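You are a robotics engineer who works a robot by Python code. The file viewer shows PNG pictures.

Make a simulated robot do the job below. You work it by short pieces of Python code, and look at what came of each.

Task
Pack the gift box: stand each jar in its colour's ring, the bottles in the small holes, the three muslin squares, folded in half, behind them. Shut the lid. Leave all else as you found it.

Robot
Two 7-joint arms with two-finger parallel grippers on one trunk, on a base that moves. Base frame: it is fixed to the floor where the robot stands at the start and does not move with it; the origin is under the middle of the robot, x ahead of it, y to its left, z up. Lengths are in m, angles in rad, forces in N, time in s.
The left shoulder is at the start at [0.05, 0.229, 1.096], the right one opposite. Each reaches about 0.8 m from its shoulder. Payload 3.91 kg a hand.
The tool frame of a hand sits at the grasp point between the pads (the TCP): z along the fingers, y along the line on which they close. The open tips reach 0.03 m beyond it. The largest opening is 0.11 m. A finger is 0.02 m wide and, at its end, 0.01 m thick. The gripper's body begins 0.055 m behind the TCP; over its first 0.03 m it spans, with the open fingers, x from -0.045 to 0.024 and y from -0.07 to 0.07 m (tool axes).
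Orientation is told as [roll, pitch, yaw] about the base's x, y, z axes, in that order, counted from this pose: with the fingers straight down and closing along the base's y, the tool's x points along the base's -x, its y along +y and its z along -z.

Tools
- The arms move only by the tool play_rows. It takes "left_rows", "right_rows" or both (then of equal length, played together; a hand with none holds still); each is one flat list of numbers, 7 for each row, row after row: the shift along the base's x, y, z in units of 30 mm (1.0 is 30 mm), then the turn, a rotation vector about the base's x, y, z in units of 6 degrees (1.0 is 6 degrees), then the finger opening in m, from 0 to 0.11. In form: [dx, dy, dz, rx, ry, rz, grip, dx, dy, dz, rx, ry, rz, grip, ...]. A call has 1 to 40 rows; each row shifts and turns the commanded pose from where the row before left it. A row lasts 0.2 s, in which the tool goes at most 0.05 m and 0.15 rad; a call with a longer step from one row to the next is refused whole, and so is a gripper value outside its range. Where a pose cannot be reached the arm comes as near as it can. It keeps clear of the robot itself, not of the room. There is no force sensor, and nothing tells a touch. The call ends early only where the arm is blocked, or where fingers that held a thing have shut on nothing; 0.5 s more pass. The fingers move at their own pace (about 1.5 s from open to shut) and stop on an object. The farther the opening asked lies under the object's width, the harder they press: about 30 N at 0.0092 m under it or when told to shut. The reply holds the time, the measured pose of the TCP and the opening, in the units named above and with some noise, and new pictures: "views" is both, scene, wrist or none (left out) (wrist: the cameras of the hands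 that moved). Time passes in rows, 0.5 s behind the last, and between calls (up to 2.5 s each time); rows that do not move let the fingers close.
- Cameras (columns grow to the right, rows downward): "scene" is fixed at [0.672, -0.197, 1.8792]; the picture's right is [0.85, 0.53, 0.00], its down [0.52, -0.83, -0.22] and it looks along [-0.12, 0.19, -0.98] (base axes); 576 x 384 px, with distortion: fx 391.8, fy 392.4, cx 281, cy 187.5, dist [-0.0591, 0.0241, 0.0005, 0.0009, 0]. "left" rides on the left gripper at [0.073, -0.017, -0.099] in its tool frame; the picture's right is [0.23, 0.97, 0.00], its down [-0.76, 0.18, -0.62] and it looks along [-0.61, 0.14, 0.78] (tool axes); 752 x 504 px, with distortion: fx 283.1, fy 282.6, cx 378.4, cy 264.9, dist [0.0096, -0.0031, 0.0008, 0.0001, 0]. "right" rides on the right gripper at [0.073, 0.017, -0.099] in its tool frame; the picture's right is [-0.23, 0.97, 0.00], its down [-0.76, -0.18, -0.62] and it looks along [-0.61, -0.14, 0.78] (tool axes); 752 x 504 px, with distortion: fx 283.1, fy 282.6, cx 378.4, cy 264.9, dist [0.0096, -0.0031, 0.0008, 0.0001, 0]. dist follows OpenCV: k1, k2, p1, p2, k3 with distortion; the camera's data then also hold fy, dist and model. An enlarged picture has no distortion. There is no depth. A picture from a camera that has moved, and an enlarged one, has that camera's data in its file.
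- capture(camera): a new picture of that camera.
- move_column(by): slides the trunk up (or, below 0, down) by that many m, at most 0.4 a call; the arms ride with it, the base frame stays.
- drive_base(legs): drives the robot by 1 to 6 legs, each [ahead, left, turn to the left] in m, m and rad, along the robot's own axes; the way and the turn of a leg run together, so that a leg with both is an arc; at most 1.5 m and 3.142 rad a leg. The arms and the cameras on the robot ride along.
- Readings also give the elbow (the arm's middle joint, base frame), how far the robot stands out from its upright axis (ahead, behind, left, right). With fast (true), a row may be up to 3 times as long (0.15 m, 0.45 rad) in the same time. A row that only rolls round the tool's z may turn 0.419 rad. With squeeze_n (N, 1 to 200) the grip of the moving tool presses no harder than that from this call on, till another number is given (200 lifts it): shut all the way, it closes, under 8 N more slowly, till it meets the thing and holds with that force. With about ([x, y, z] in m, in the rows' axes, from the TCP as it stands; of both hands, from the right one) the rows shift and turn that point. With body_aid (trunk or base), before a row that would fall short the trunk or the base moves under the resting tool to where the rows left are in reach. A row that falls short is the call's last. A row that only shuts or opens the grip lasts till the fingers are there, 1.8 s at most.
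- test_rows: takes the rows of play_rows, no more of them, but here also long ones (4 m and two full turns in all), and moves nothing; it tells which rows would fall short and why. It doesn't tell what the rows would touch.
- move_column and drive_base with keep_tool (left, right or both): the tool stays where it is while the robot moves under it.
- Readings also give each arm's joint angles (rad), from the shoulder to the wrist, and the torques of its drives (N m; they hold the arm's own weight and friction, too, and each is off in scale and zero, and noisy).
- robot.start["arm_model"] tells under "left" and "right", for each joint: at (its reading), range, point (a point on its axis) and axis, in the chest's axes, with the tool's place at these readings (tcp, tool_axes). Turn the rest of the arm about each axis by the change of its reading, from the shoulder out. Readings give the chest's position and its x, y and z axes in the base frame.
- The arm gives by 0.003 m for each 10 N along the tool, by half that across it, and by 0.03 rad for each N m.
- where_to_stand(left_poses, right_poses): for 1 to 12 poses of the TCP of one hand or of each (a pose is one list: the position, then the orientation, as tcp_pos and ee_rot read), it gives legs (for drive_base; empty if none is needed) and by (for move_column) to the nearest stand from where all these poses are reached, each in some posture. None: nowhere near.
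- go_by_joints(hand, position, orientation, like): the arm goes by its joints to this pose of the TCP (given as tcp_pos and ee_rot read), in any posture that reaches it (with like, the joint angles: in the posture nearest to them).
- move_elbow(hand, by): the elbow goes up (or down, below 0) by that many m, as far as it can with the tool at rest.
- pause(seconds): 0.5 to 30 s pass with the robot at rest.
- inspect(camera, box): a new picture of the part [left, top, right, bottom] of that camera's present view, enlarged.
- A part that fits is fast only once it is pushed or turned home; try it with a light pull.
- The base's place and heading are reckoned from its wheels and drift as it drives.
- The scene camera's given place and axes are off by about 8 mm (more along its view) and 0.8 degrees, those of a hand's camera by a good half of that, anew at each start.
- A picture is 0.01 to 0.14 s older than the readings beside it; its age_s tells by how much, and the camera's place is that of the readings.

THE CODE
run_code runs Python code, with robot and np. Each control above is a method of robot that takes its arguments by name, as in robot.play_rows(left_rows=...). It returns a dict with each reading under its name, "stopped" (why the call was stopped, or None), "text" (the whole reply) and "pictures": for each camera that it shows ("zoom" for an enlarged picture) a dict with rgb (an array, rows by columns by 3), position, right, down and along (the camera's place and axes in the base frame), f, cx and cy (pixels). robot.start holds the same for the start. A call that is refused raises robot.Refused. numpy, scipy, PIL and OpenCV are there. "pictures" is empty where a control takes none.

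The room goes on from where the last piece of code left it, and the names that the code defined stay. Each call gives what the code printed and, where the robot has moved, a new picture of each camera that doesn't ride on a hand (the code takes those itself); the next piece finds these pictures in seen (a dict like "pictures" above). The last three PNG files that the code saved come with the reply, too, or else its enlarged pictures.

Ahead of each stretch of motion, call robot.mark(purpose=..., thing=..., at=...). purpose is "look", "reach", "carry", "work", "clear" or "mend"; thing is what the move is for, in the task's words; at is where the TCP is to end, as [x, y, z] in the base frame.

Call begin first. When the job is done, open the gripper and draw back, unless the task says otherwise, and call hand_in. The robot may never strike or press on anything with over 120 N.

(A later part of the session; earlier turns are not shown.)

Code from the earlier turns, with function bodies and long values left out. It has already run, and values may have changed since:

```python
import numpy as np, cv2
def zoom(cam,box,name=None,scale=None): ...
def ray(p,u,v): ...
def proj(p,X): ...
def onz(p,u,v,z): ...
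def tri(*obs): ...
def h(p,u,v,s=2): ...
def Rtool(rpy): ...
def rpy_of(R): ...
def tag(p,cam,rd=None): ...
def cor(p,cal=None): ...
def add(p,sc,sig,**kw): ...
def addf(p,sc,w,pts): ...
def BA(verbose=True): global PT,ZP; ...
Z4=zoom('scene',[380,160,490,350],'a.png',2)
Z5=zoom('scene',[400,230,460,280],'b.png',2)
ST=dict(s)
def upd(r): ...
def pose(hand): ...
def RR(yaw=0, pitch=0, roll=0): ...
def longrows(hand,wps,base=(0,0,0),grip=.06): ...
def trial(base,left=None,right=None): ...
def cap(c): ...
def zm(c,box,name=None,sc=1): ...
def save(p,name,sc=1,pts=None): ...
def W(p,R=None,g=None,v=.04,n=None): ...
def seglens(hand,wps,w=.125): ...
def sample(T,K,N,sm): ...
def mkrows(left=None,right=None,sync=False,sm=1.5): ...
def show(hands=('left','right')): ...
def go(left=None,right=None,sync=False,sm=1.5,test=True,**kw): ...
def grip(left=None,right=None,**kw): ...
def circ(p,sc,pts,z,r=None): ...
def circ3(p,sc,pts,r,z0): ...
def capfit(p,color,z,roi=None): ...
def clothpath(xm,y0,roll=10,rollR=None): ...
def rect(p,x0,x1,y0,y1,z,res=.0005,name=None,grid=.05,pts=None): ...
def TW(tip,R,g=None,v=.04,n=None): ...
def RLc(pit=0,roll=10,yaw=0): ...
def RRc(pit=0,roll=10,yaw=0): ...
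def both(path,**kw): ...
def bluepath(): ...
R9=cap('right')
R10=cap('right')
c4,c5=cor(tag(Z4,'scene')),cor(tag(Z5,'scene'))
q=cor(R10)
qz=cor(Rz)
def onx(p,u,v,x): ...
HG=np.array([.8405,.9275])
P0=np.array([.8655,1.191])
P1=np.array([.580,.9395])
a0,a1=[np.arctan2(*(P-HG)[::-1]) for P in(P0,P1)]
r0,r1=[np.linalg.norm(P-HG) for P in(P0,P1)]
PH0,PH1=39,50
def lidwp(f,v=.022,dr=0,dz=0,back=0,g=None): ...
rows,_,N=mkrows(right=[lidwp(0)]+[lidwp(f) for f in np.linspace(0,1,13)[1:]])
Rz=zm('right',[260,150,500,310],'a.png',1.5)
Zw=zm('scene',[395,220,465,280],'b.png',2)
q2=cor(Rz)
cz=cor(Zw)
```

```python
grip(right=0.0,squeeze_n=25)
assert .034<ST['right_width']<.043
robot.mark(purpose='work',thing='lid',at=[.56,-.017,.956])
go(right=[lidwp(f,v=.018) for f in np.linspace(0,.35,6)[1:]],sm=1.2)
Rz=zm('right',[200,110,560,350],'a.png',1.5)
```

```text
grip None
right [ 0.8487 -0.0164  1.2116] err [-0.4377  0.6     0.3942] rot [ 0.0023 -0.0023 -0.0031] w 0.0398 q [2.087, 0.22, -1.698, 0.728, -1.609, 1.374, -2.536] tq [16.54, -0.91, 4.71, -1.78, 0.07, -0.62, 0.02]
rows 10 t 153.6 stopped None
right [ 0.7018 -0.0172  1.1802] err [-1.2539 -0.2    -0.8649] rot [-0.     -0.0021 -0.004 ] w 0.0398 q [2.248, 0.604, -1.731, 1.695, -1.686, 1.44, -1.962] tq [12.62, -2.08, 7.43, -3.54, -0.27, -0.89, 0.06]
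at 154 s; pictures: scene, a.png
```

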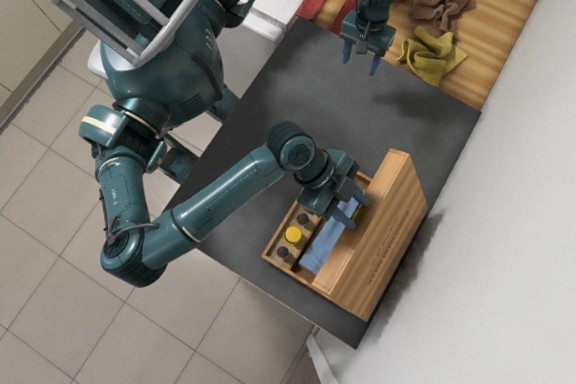

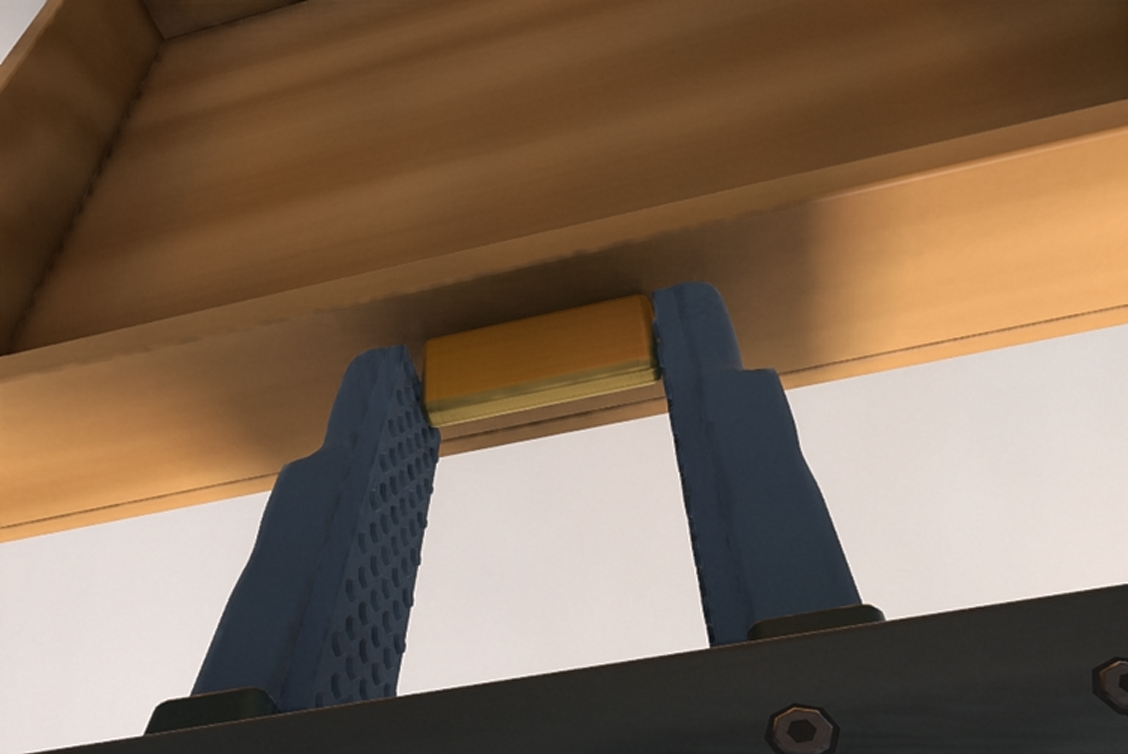

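```python
def intool(p,u,v,y,sc=1.5):
    o,d=ray(*h(cor(p),u,v,sc));o=p['R'].T@(o-p['t']);d=p['R'].T@d;return o+d*(y-o[1])/d[1]
print([intool(Rz,*uv,-.02) for uv in((424,340),(424,405),(432,428))])
go(right=[lidwp(f,v=.018,dr=-.001) for f in np.linspace(.35,.8,8)[1:]],sm=1.2)
Rz=zm('right',[200,110,560,350],'a.png',1.5);R11=cap('right');save(R11,'b.png',1.3)
```

```text
[array([ 0.0041, -0.02  ,  0.0402]), array([-0.0008, -0.02  ,  0.0268]), array([-0.0053, -0.02  ,  0.0263])]
rows 12 t 156.3 stopped None
right [ 0.5766 -0.0178  1.0394] err [-1.705  -0.8     0.2369] rot [ 0.002  -0.0037 -0.0028] w 0.0398 q [2.159, 0.712, -1.852, 2.405, -2.016, 1.496, -1.321] tq [9.3, -2.1, 6.41, -3.42, -0.87, -0.65, -0.02]
at 156 s; pictures: scene, a.png, b.png
```

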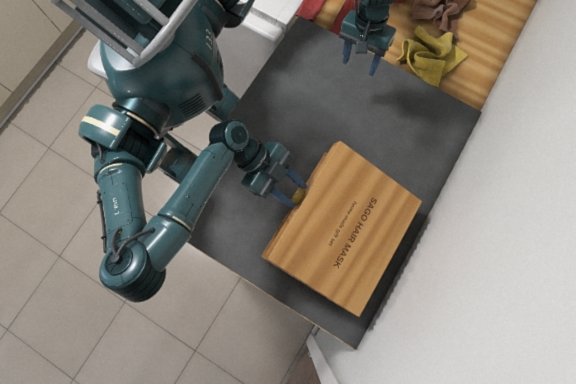

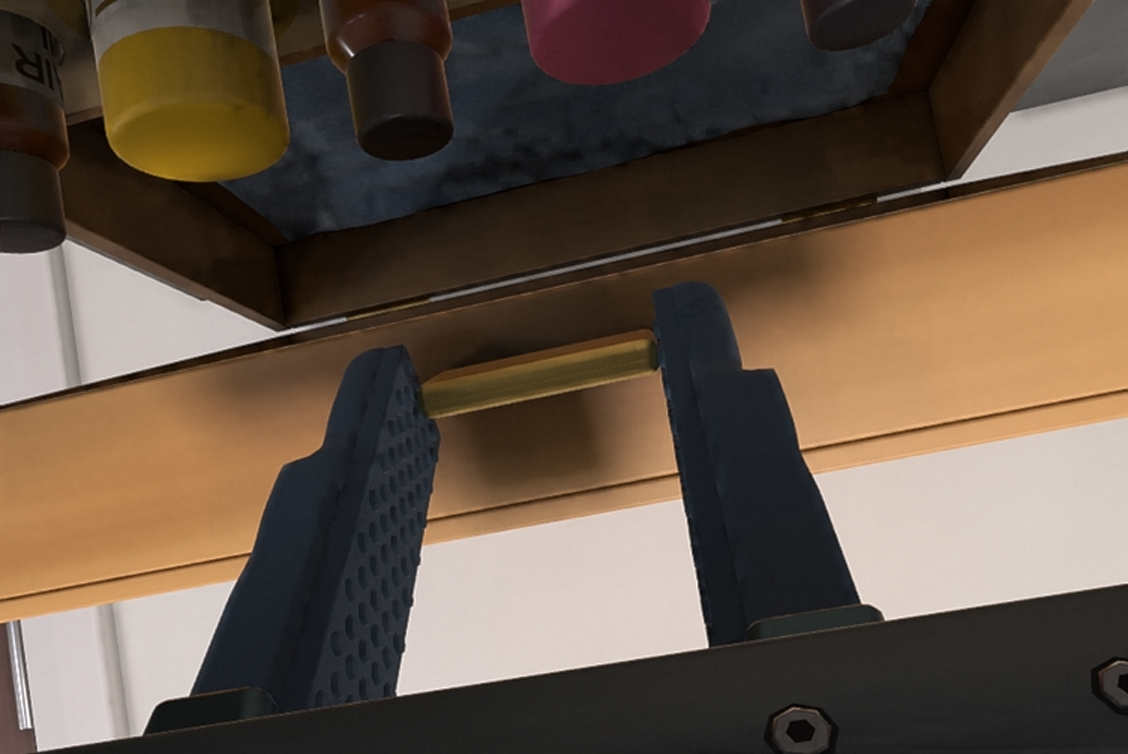

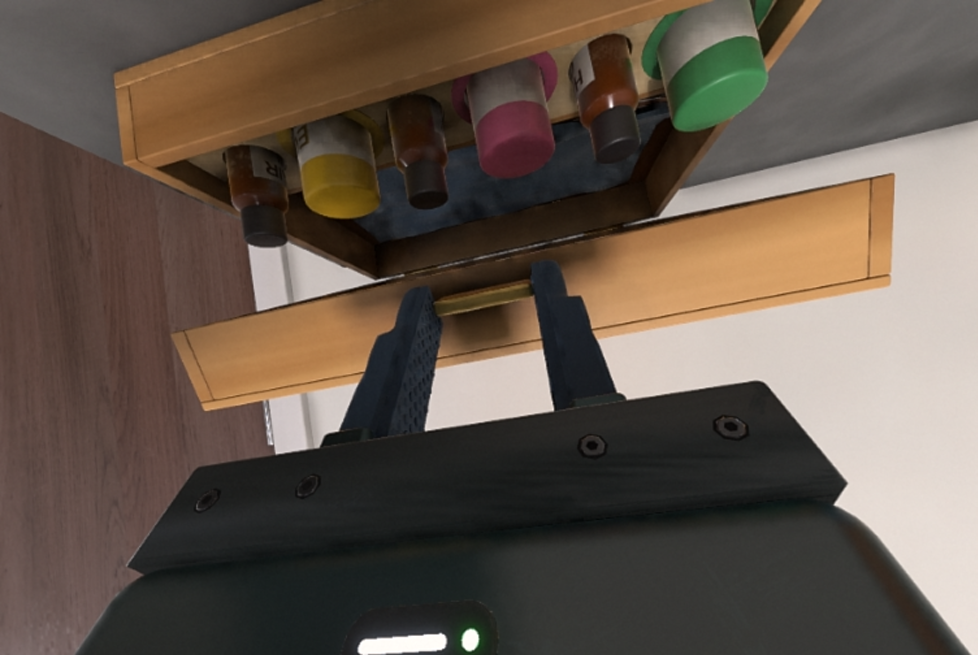

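```python
print([intool(Rz,*uv,-.02) for uv in((424,395),(430,417))])
go(right=[lidwp(.86,.018,dr=-.001),lidwp(.92,.016,dr=-.001),lidwp(.97,.01,dr=-.001),lidwp(1,.006,dr=-.001,dz=-.002)],sm=1.2)
Rz=zm('right',[200,110,560,350],'a.png',1.5);R11=cap('right');save(R11,'b.png',1.3)
```

```text
[array([ 0.0003, -0.02  ,  0.0288]), array([-0.0034, -0.02  ,  0.0275])]
rows 9 t 158.3 stopped None
right [ 0.5588 -0.0175  0.9572] err [-2.2818 -0.5     3.0335] rot [ 0.0019 -0.0033 -0.0027] w 0.0398 q [1.979, 0.628, -2.03, 2.505, -2.353, 1.553, -1.073] tq [7.41, -2.65, 4.55, -1.14, -0.45, -0.92, 0.08]
at 158 s; pictures: scene, a.png, b.png
```

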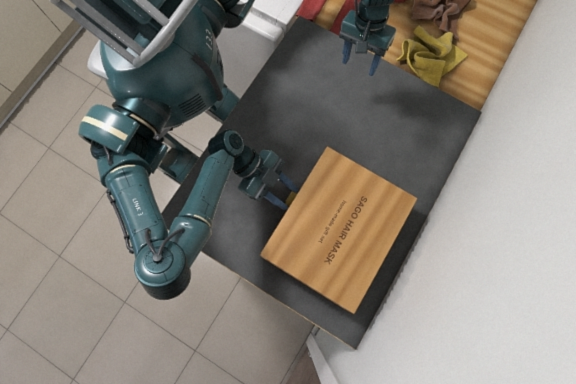

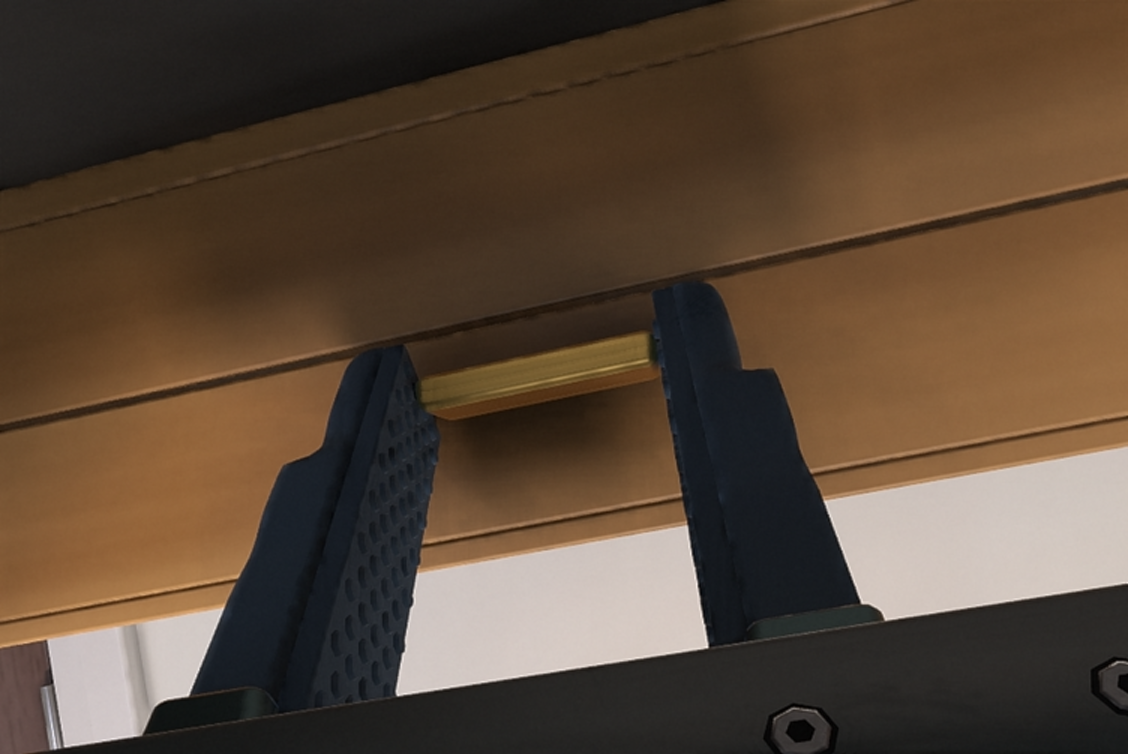

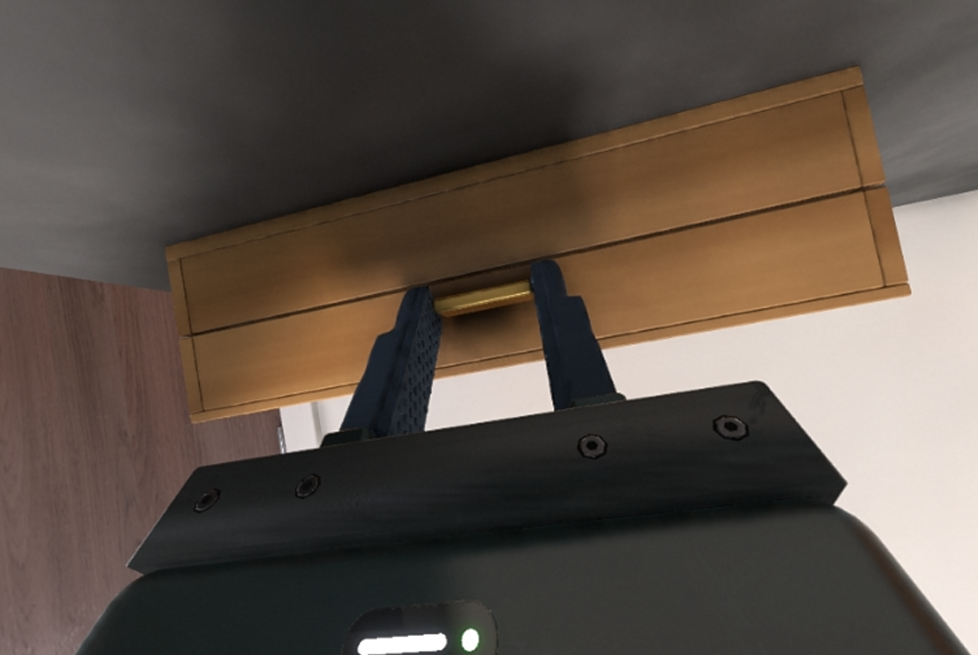

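```python
A1=zm('right',[600,105,720,185],'a.png',1.3);A2=zm('right',[105,215,225,295],'b.png',1.3);print(A1['f'],A1['position'])
```

```text
1786.5 [ 0.4357 -0.0003  0.9644]
at 158 s; pictures: a.png, b.png
```

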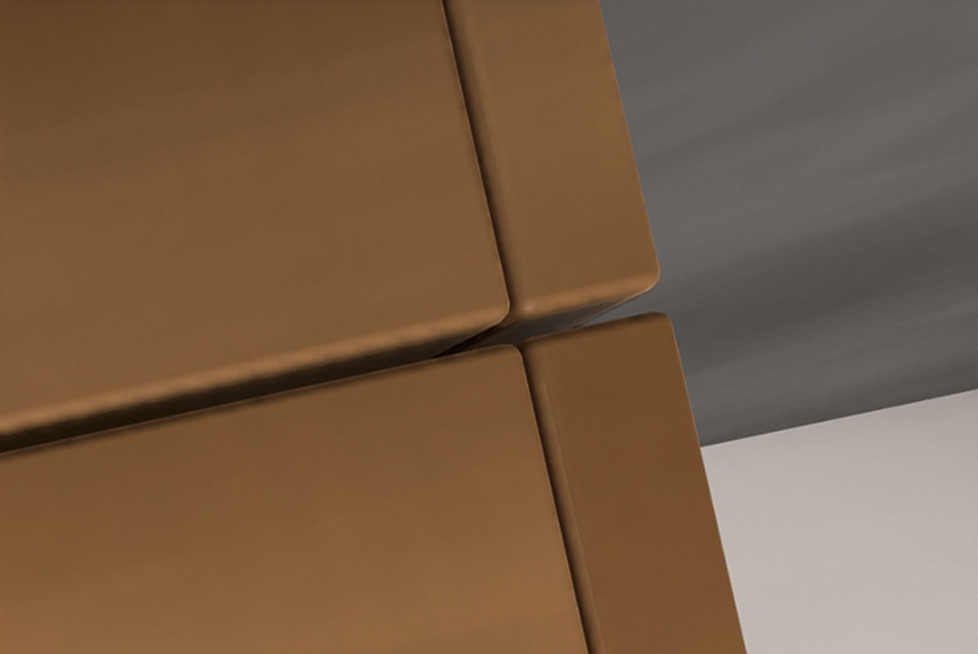

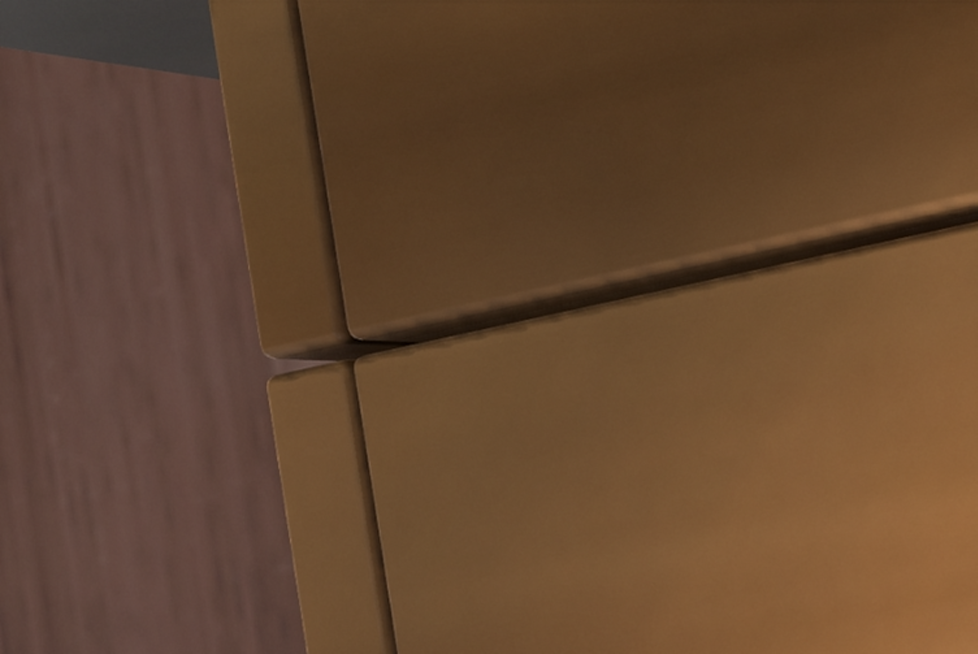

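```python
robot.mark(purpose='clear',thing='lid',at=[.50,-.16,1.09])
p=pose('right')[0]
go(right=[W(p+[.001,0,0],None,.062,n=1)],sm=0)
grip(right=.062) if ST['right_width']<.05 else None
go(right=[W(p+[-.002,-.004,.05],RR(0,44),v=.02),W([.50,-.16,1.09],RR(0,10),.08,v=.035)])
R12=cap('right');save(R12,'a.png',1.3);Zf=zm('scene',[230,120,470,340],'b.png',2);Zg=zm('scene',[280,0,520,160],'c.png',2)
q=cor(Zf)
```

```text
rows 1 t 159.1 stopped None
right [ 0.5591 -0.016   0.9577] err [-0.7  1.5  0.5] rot [ 0.0019 -0.0013  0.0003] w 0.0617 q [1.981, 0.627, -2.026, 2.505, -2.349, 1.552, -1.077] tq [9.86, -0.1, 5.22, -1.86, -0.66, 0.32, -0.06]
rows 9 t 161.5 stopped None
right [ 0.4988 -0.1584  1.0914] err [-1.2  1.6  1.4] rot [ 0.     -0.0015  0.005 ] w 0.081 q [2.34, 1.21, -1.703, 2.234, -1.15, 1.785, -2.0] tq [6.41, -5.3, 5.0, -3.55, -0.21, -0.08, 0.02]
at 162 s; pictures: scene, a.png, b.png, c.png
```

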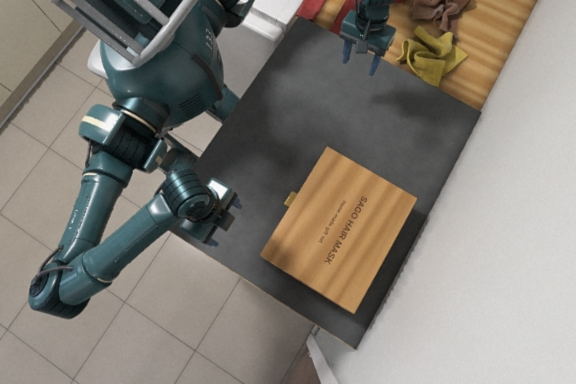

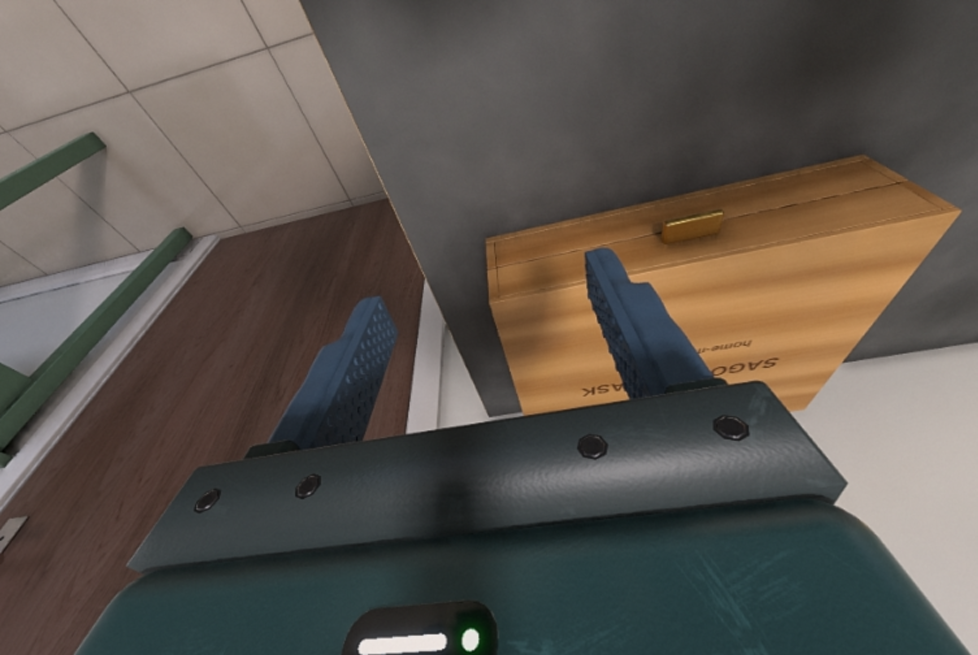

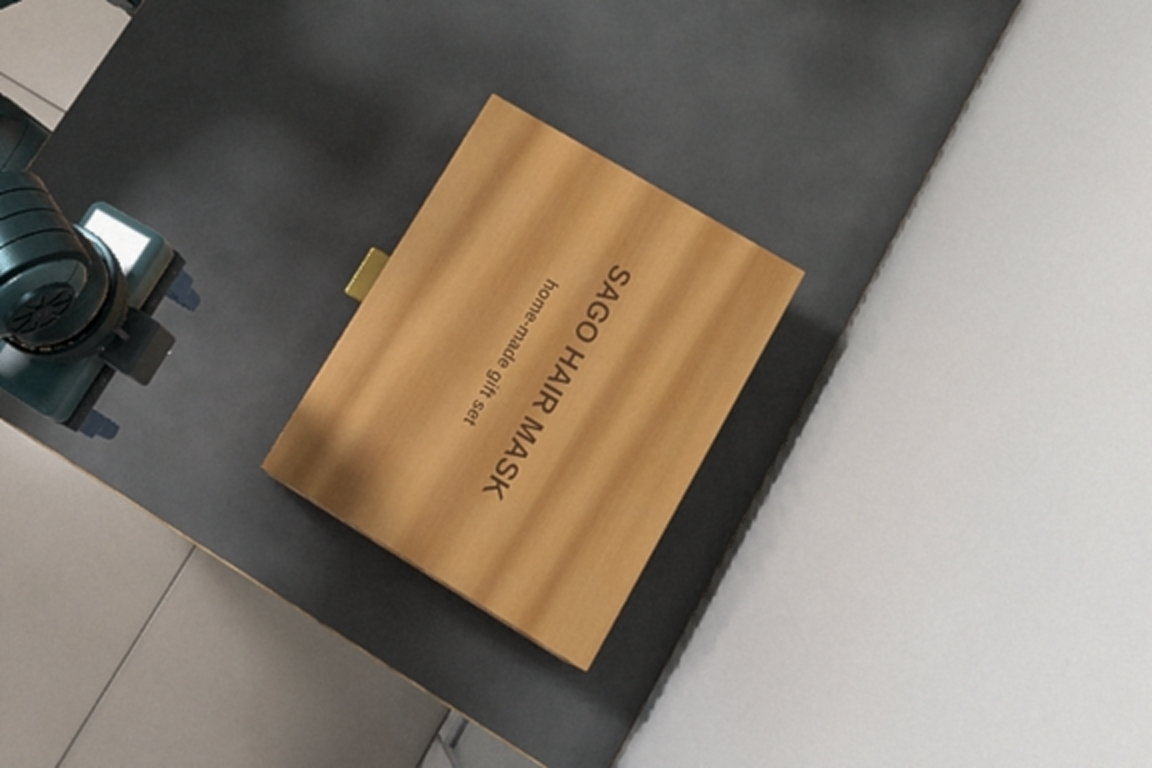

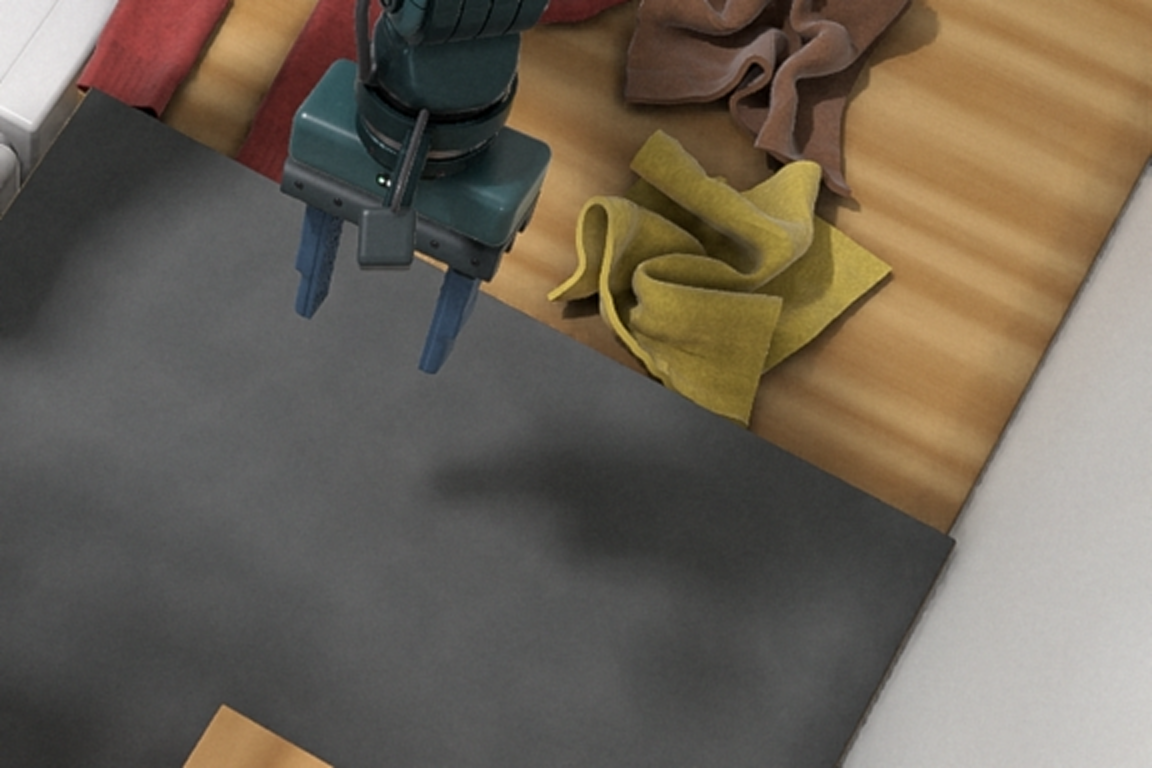

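Request:
hand_in()

```text
Handed in.
```

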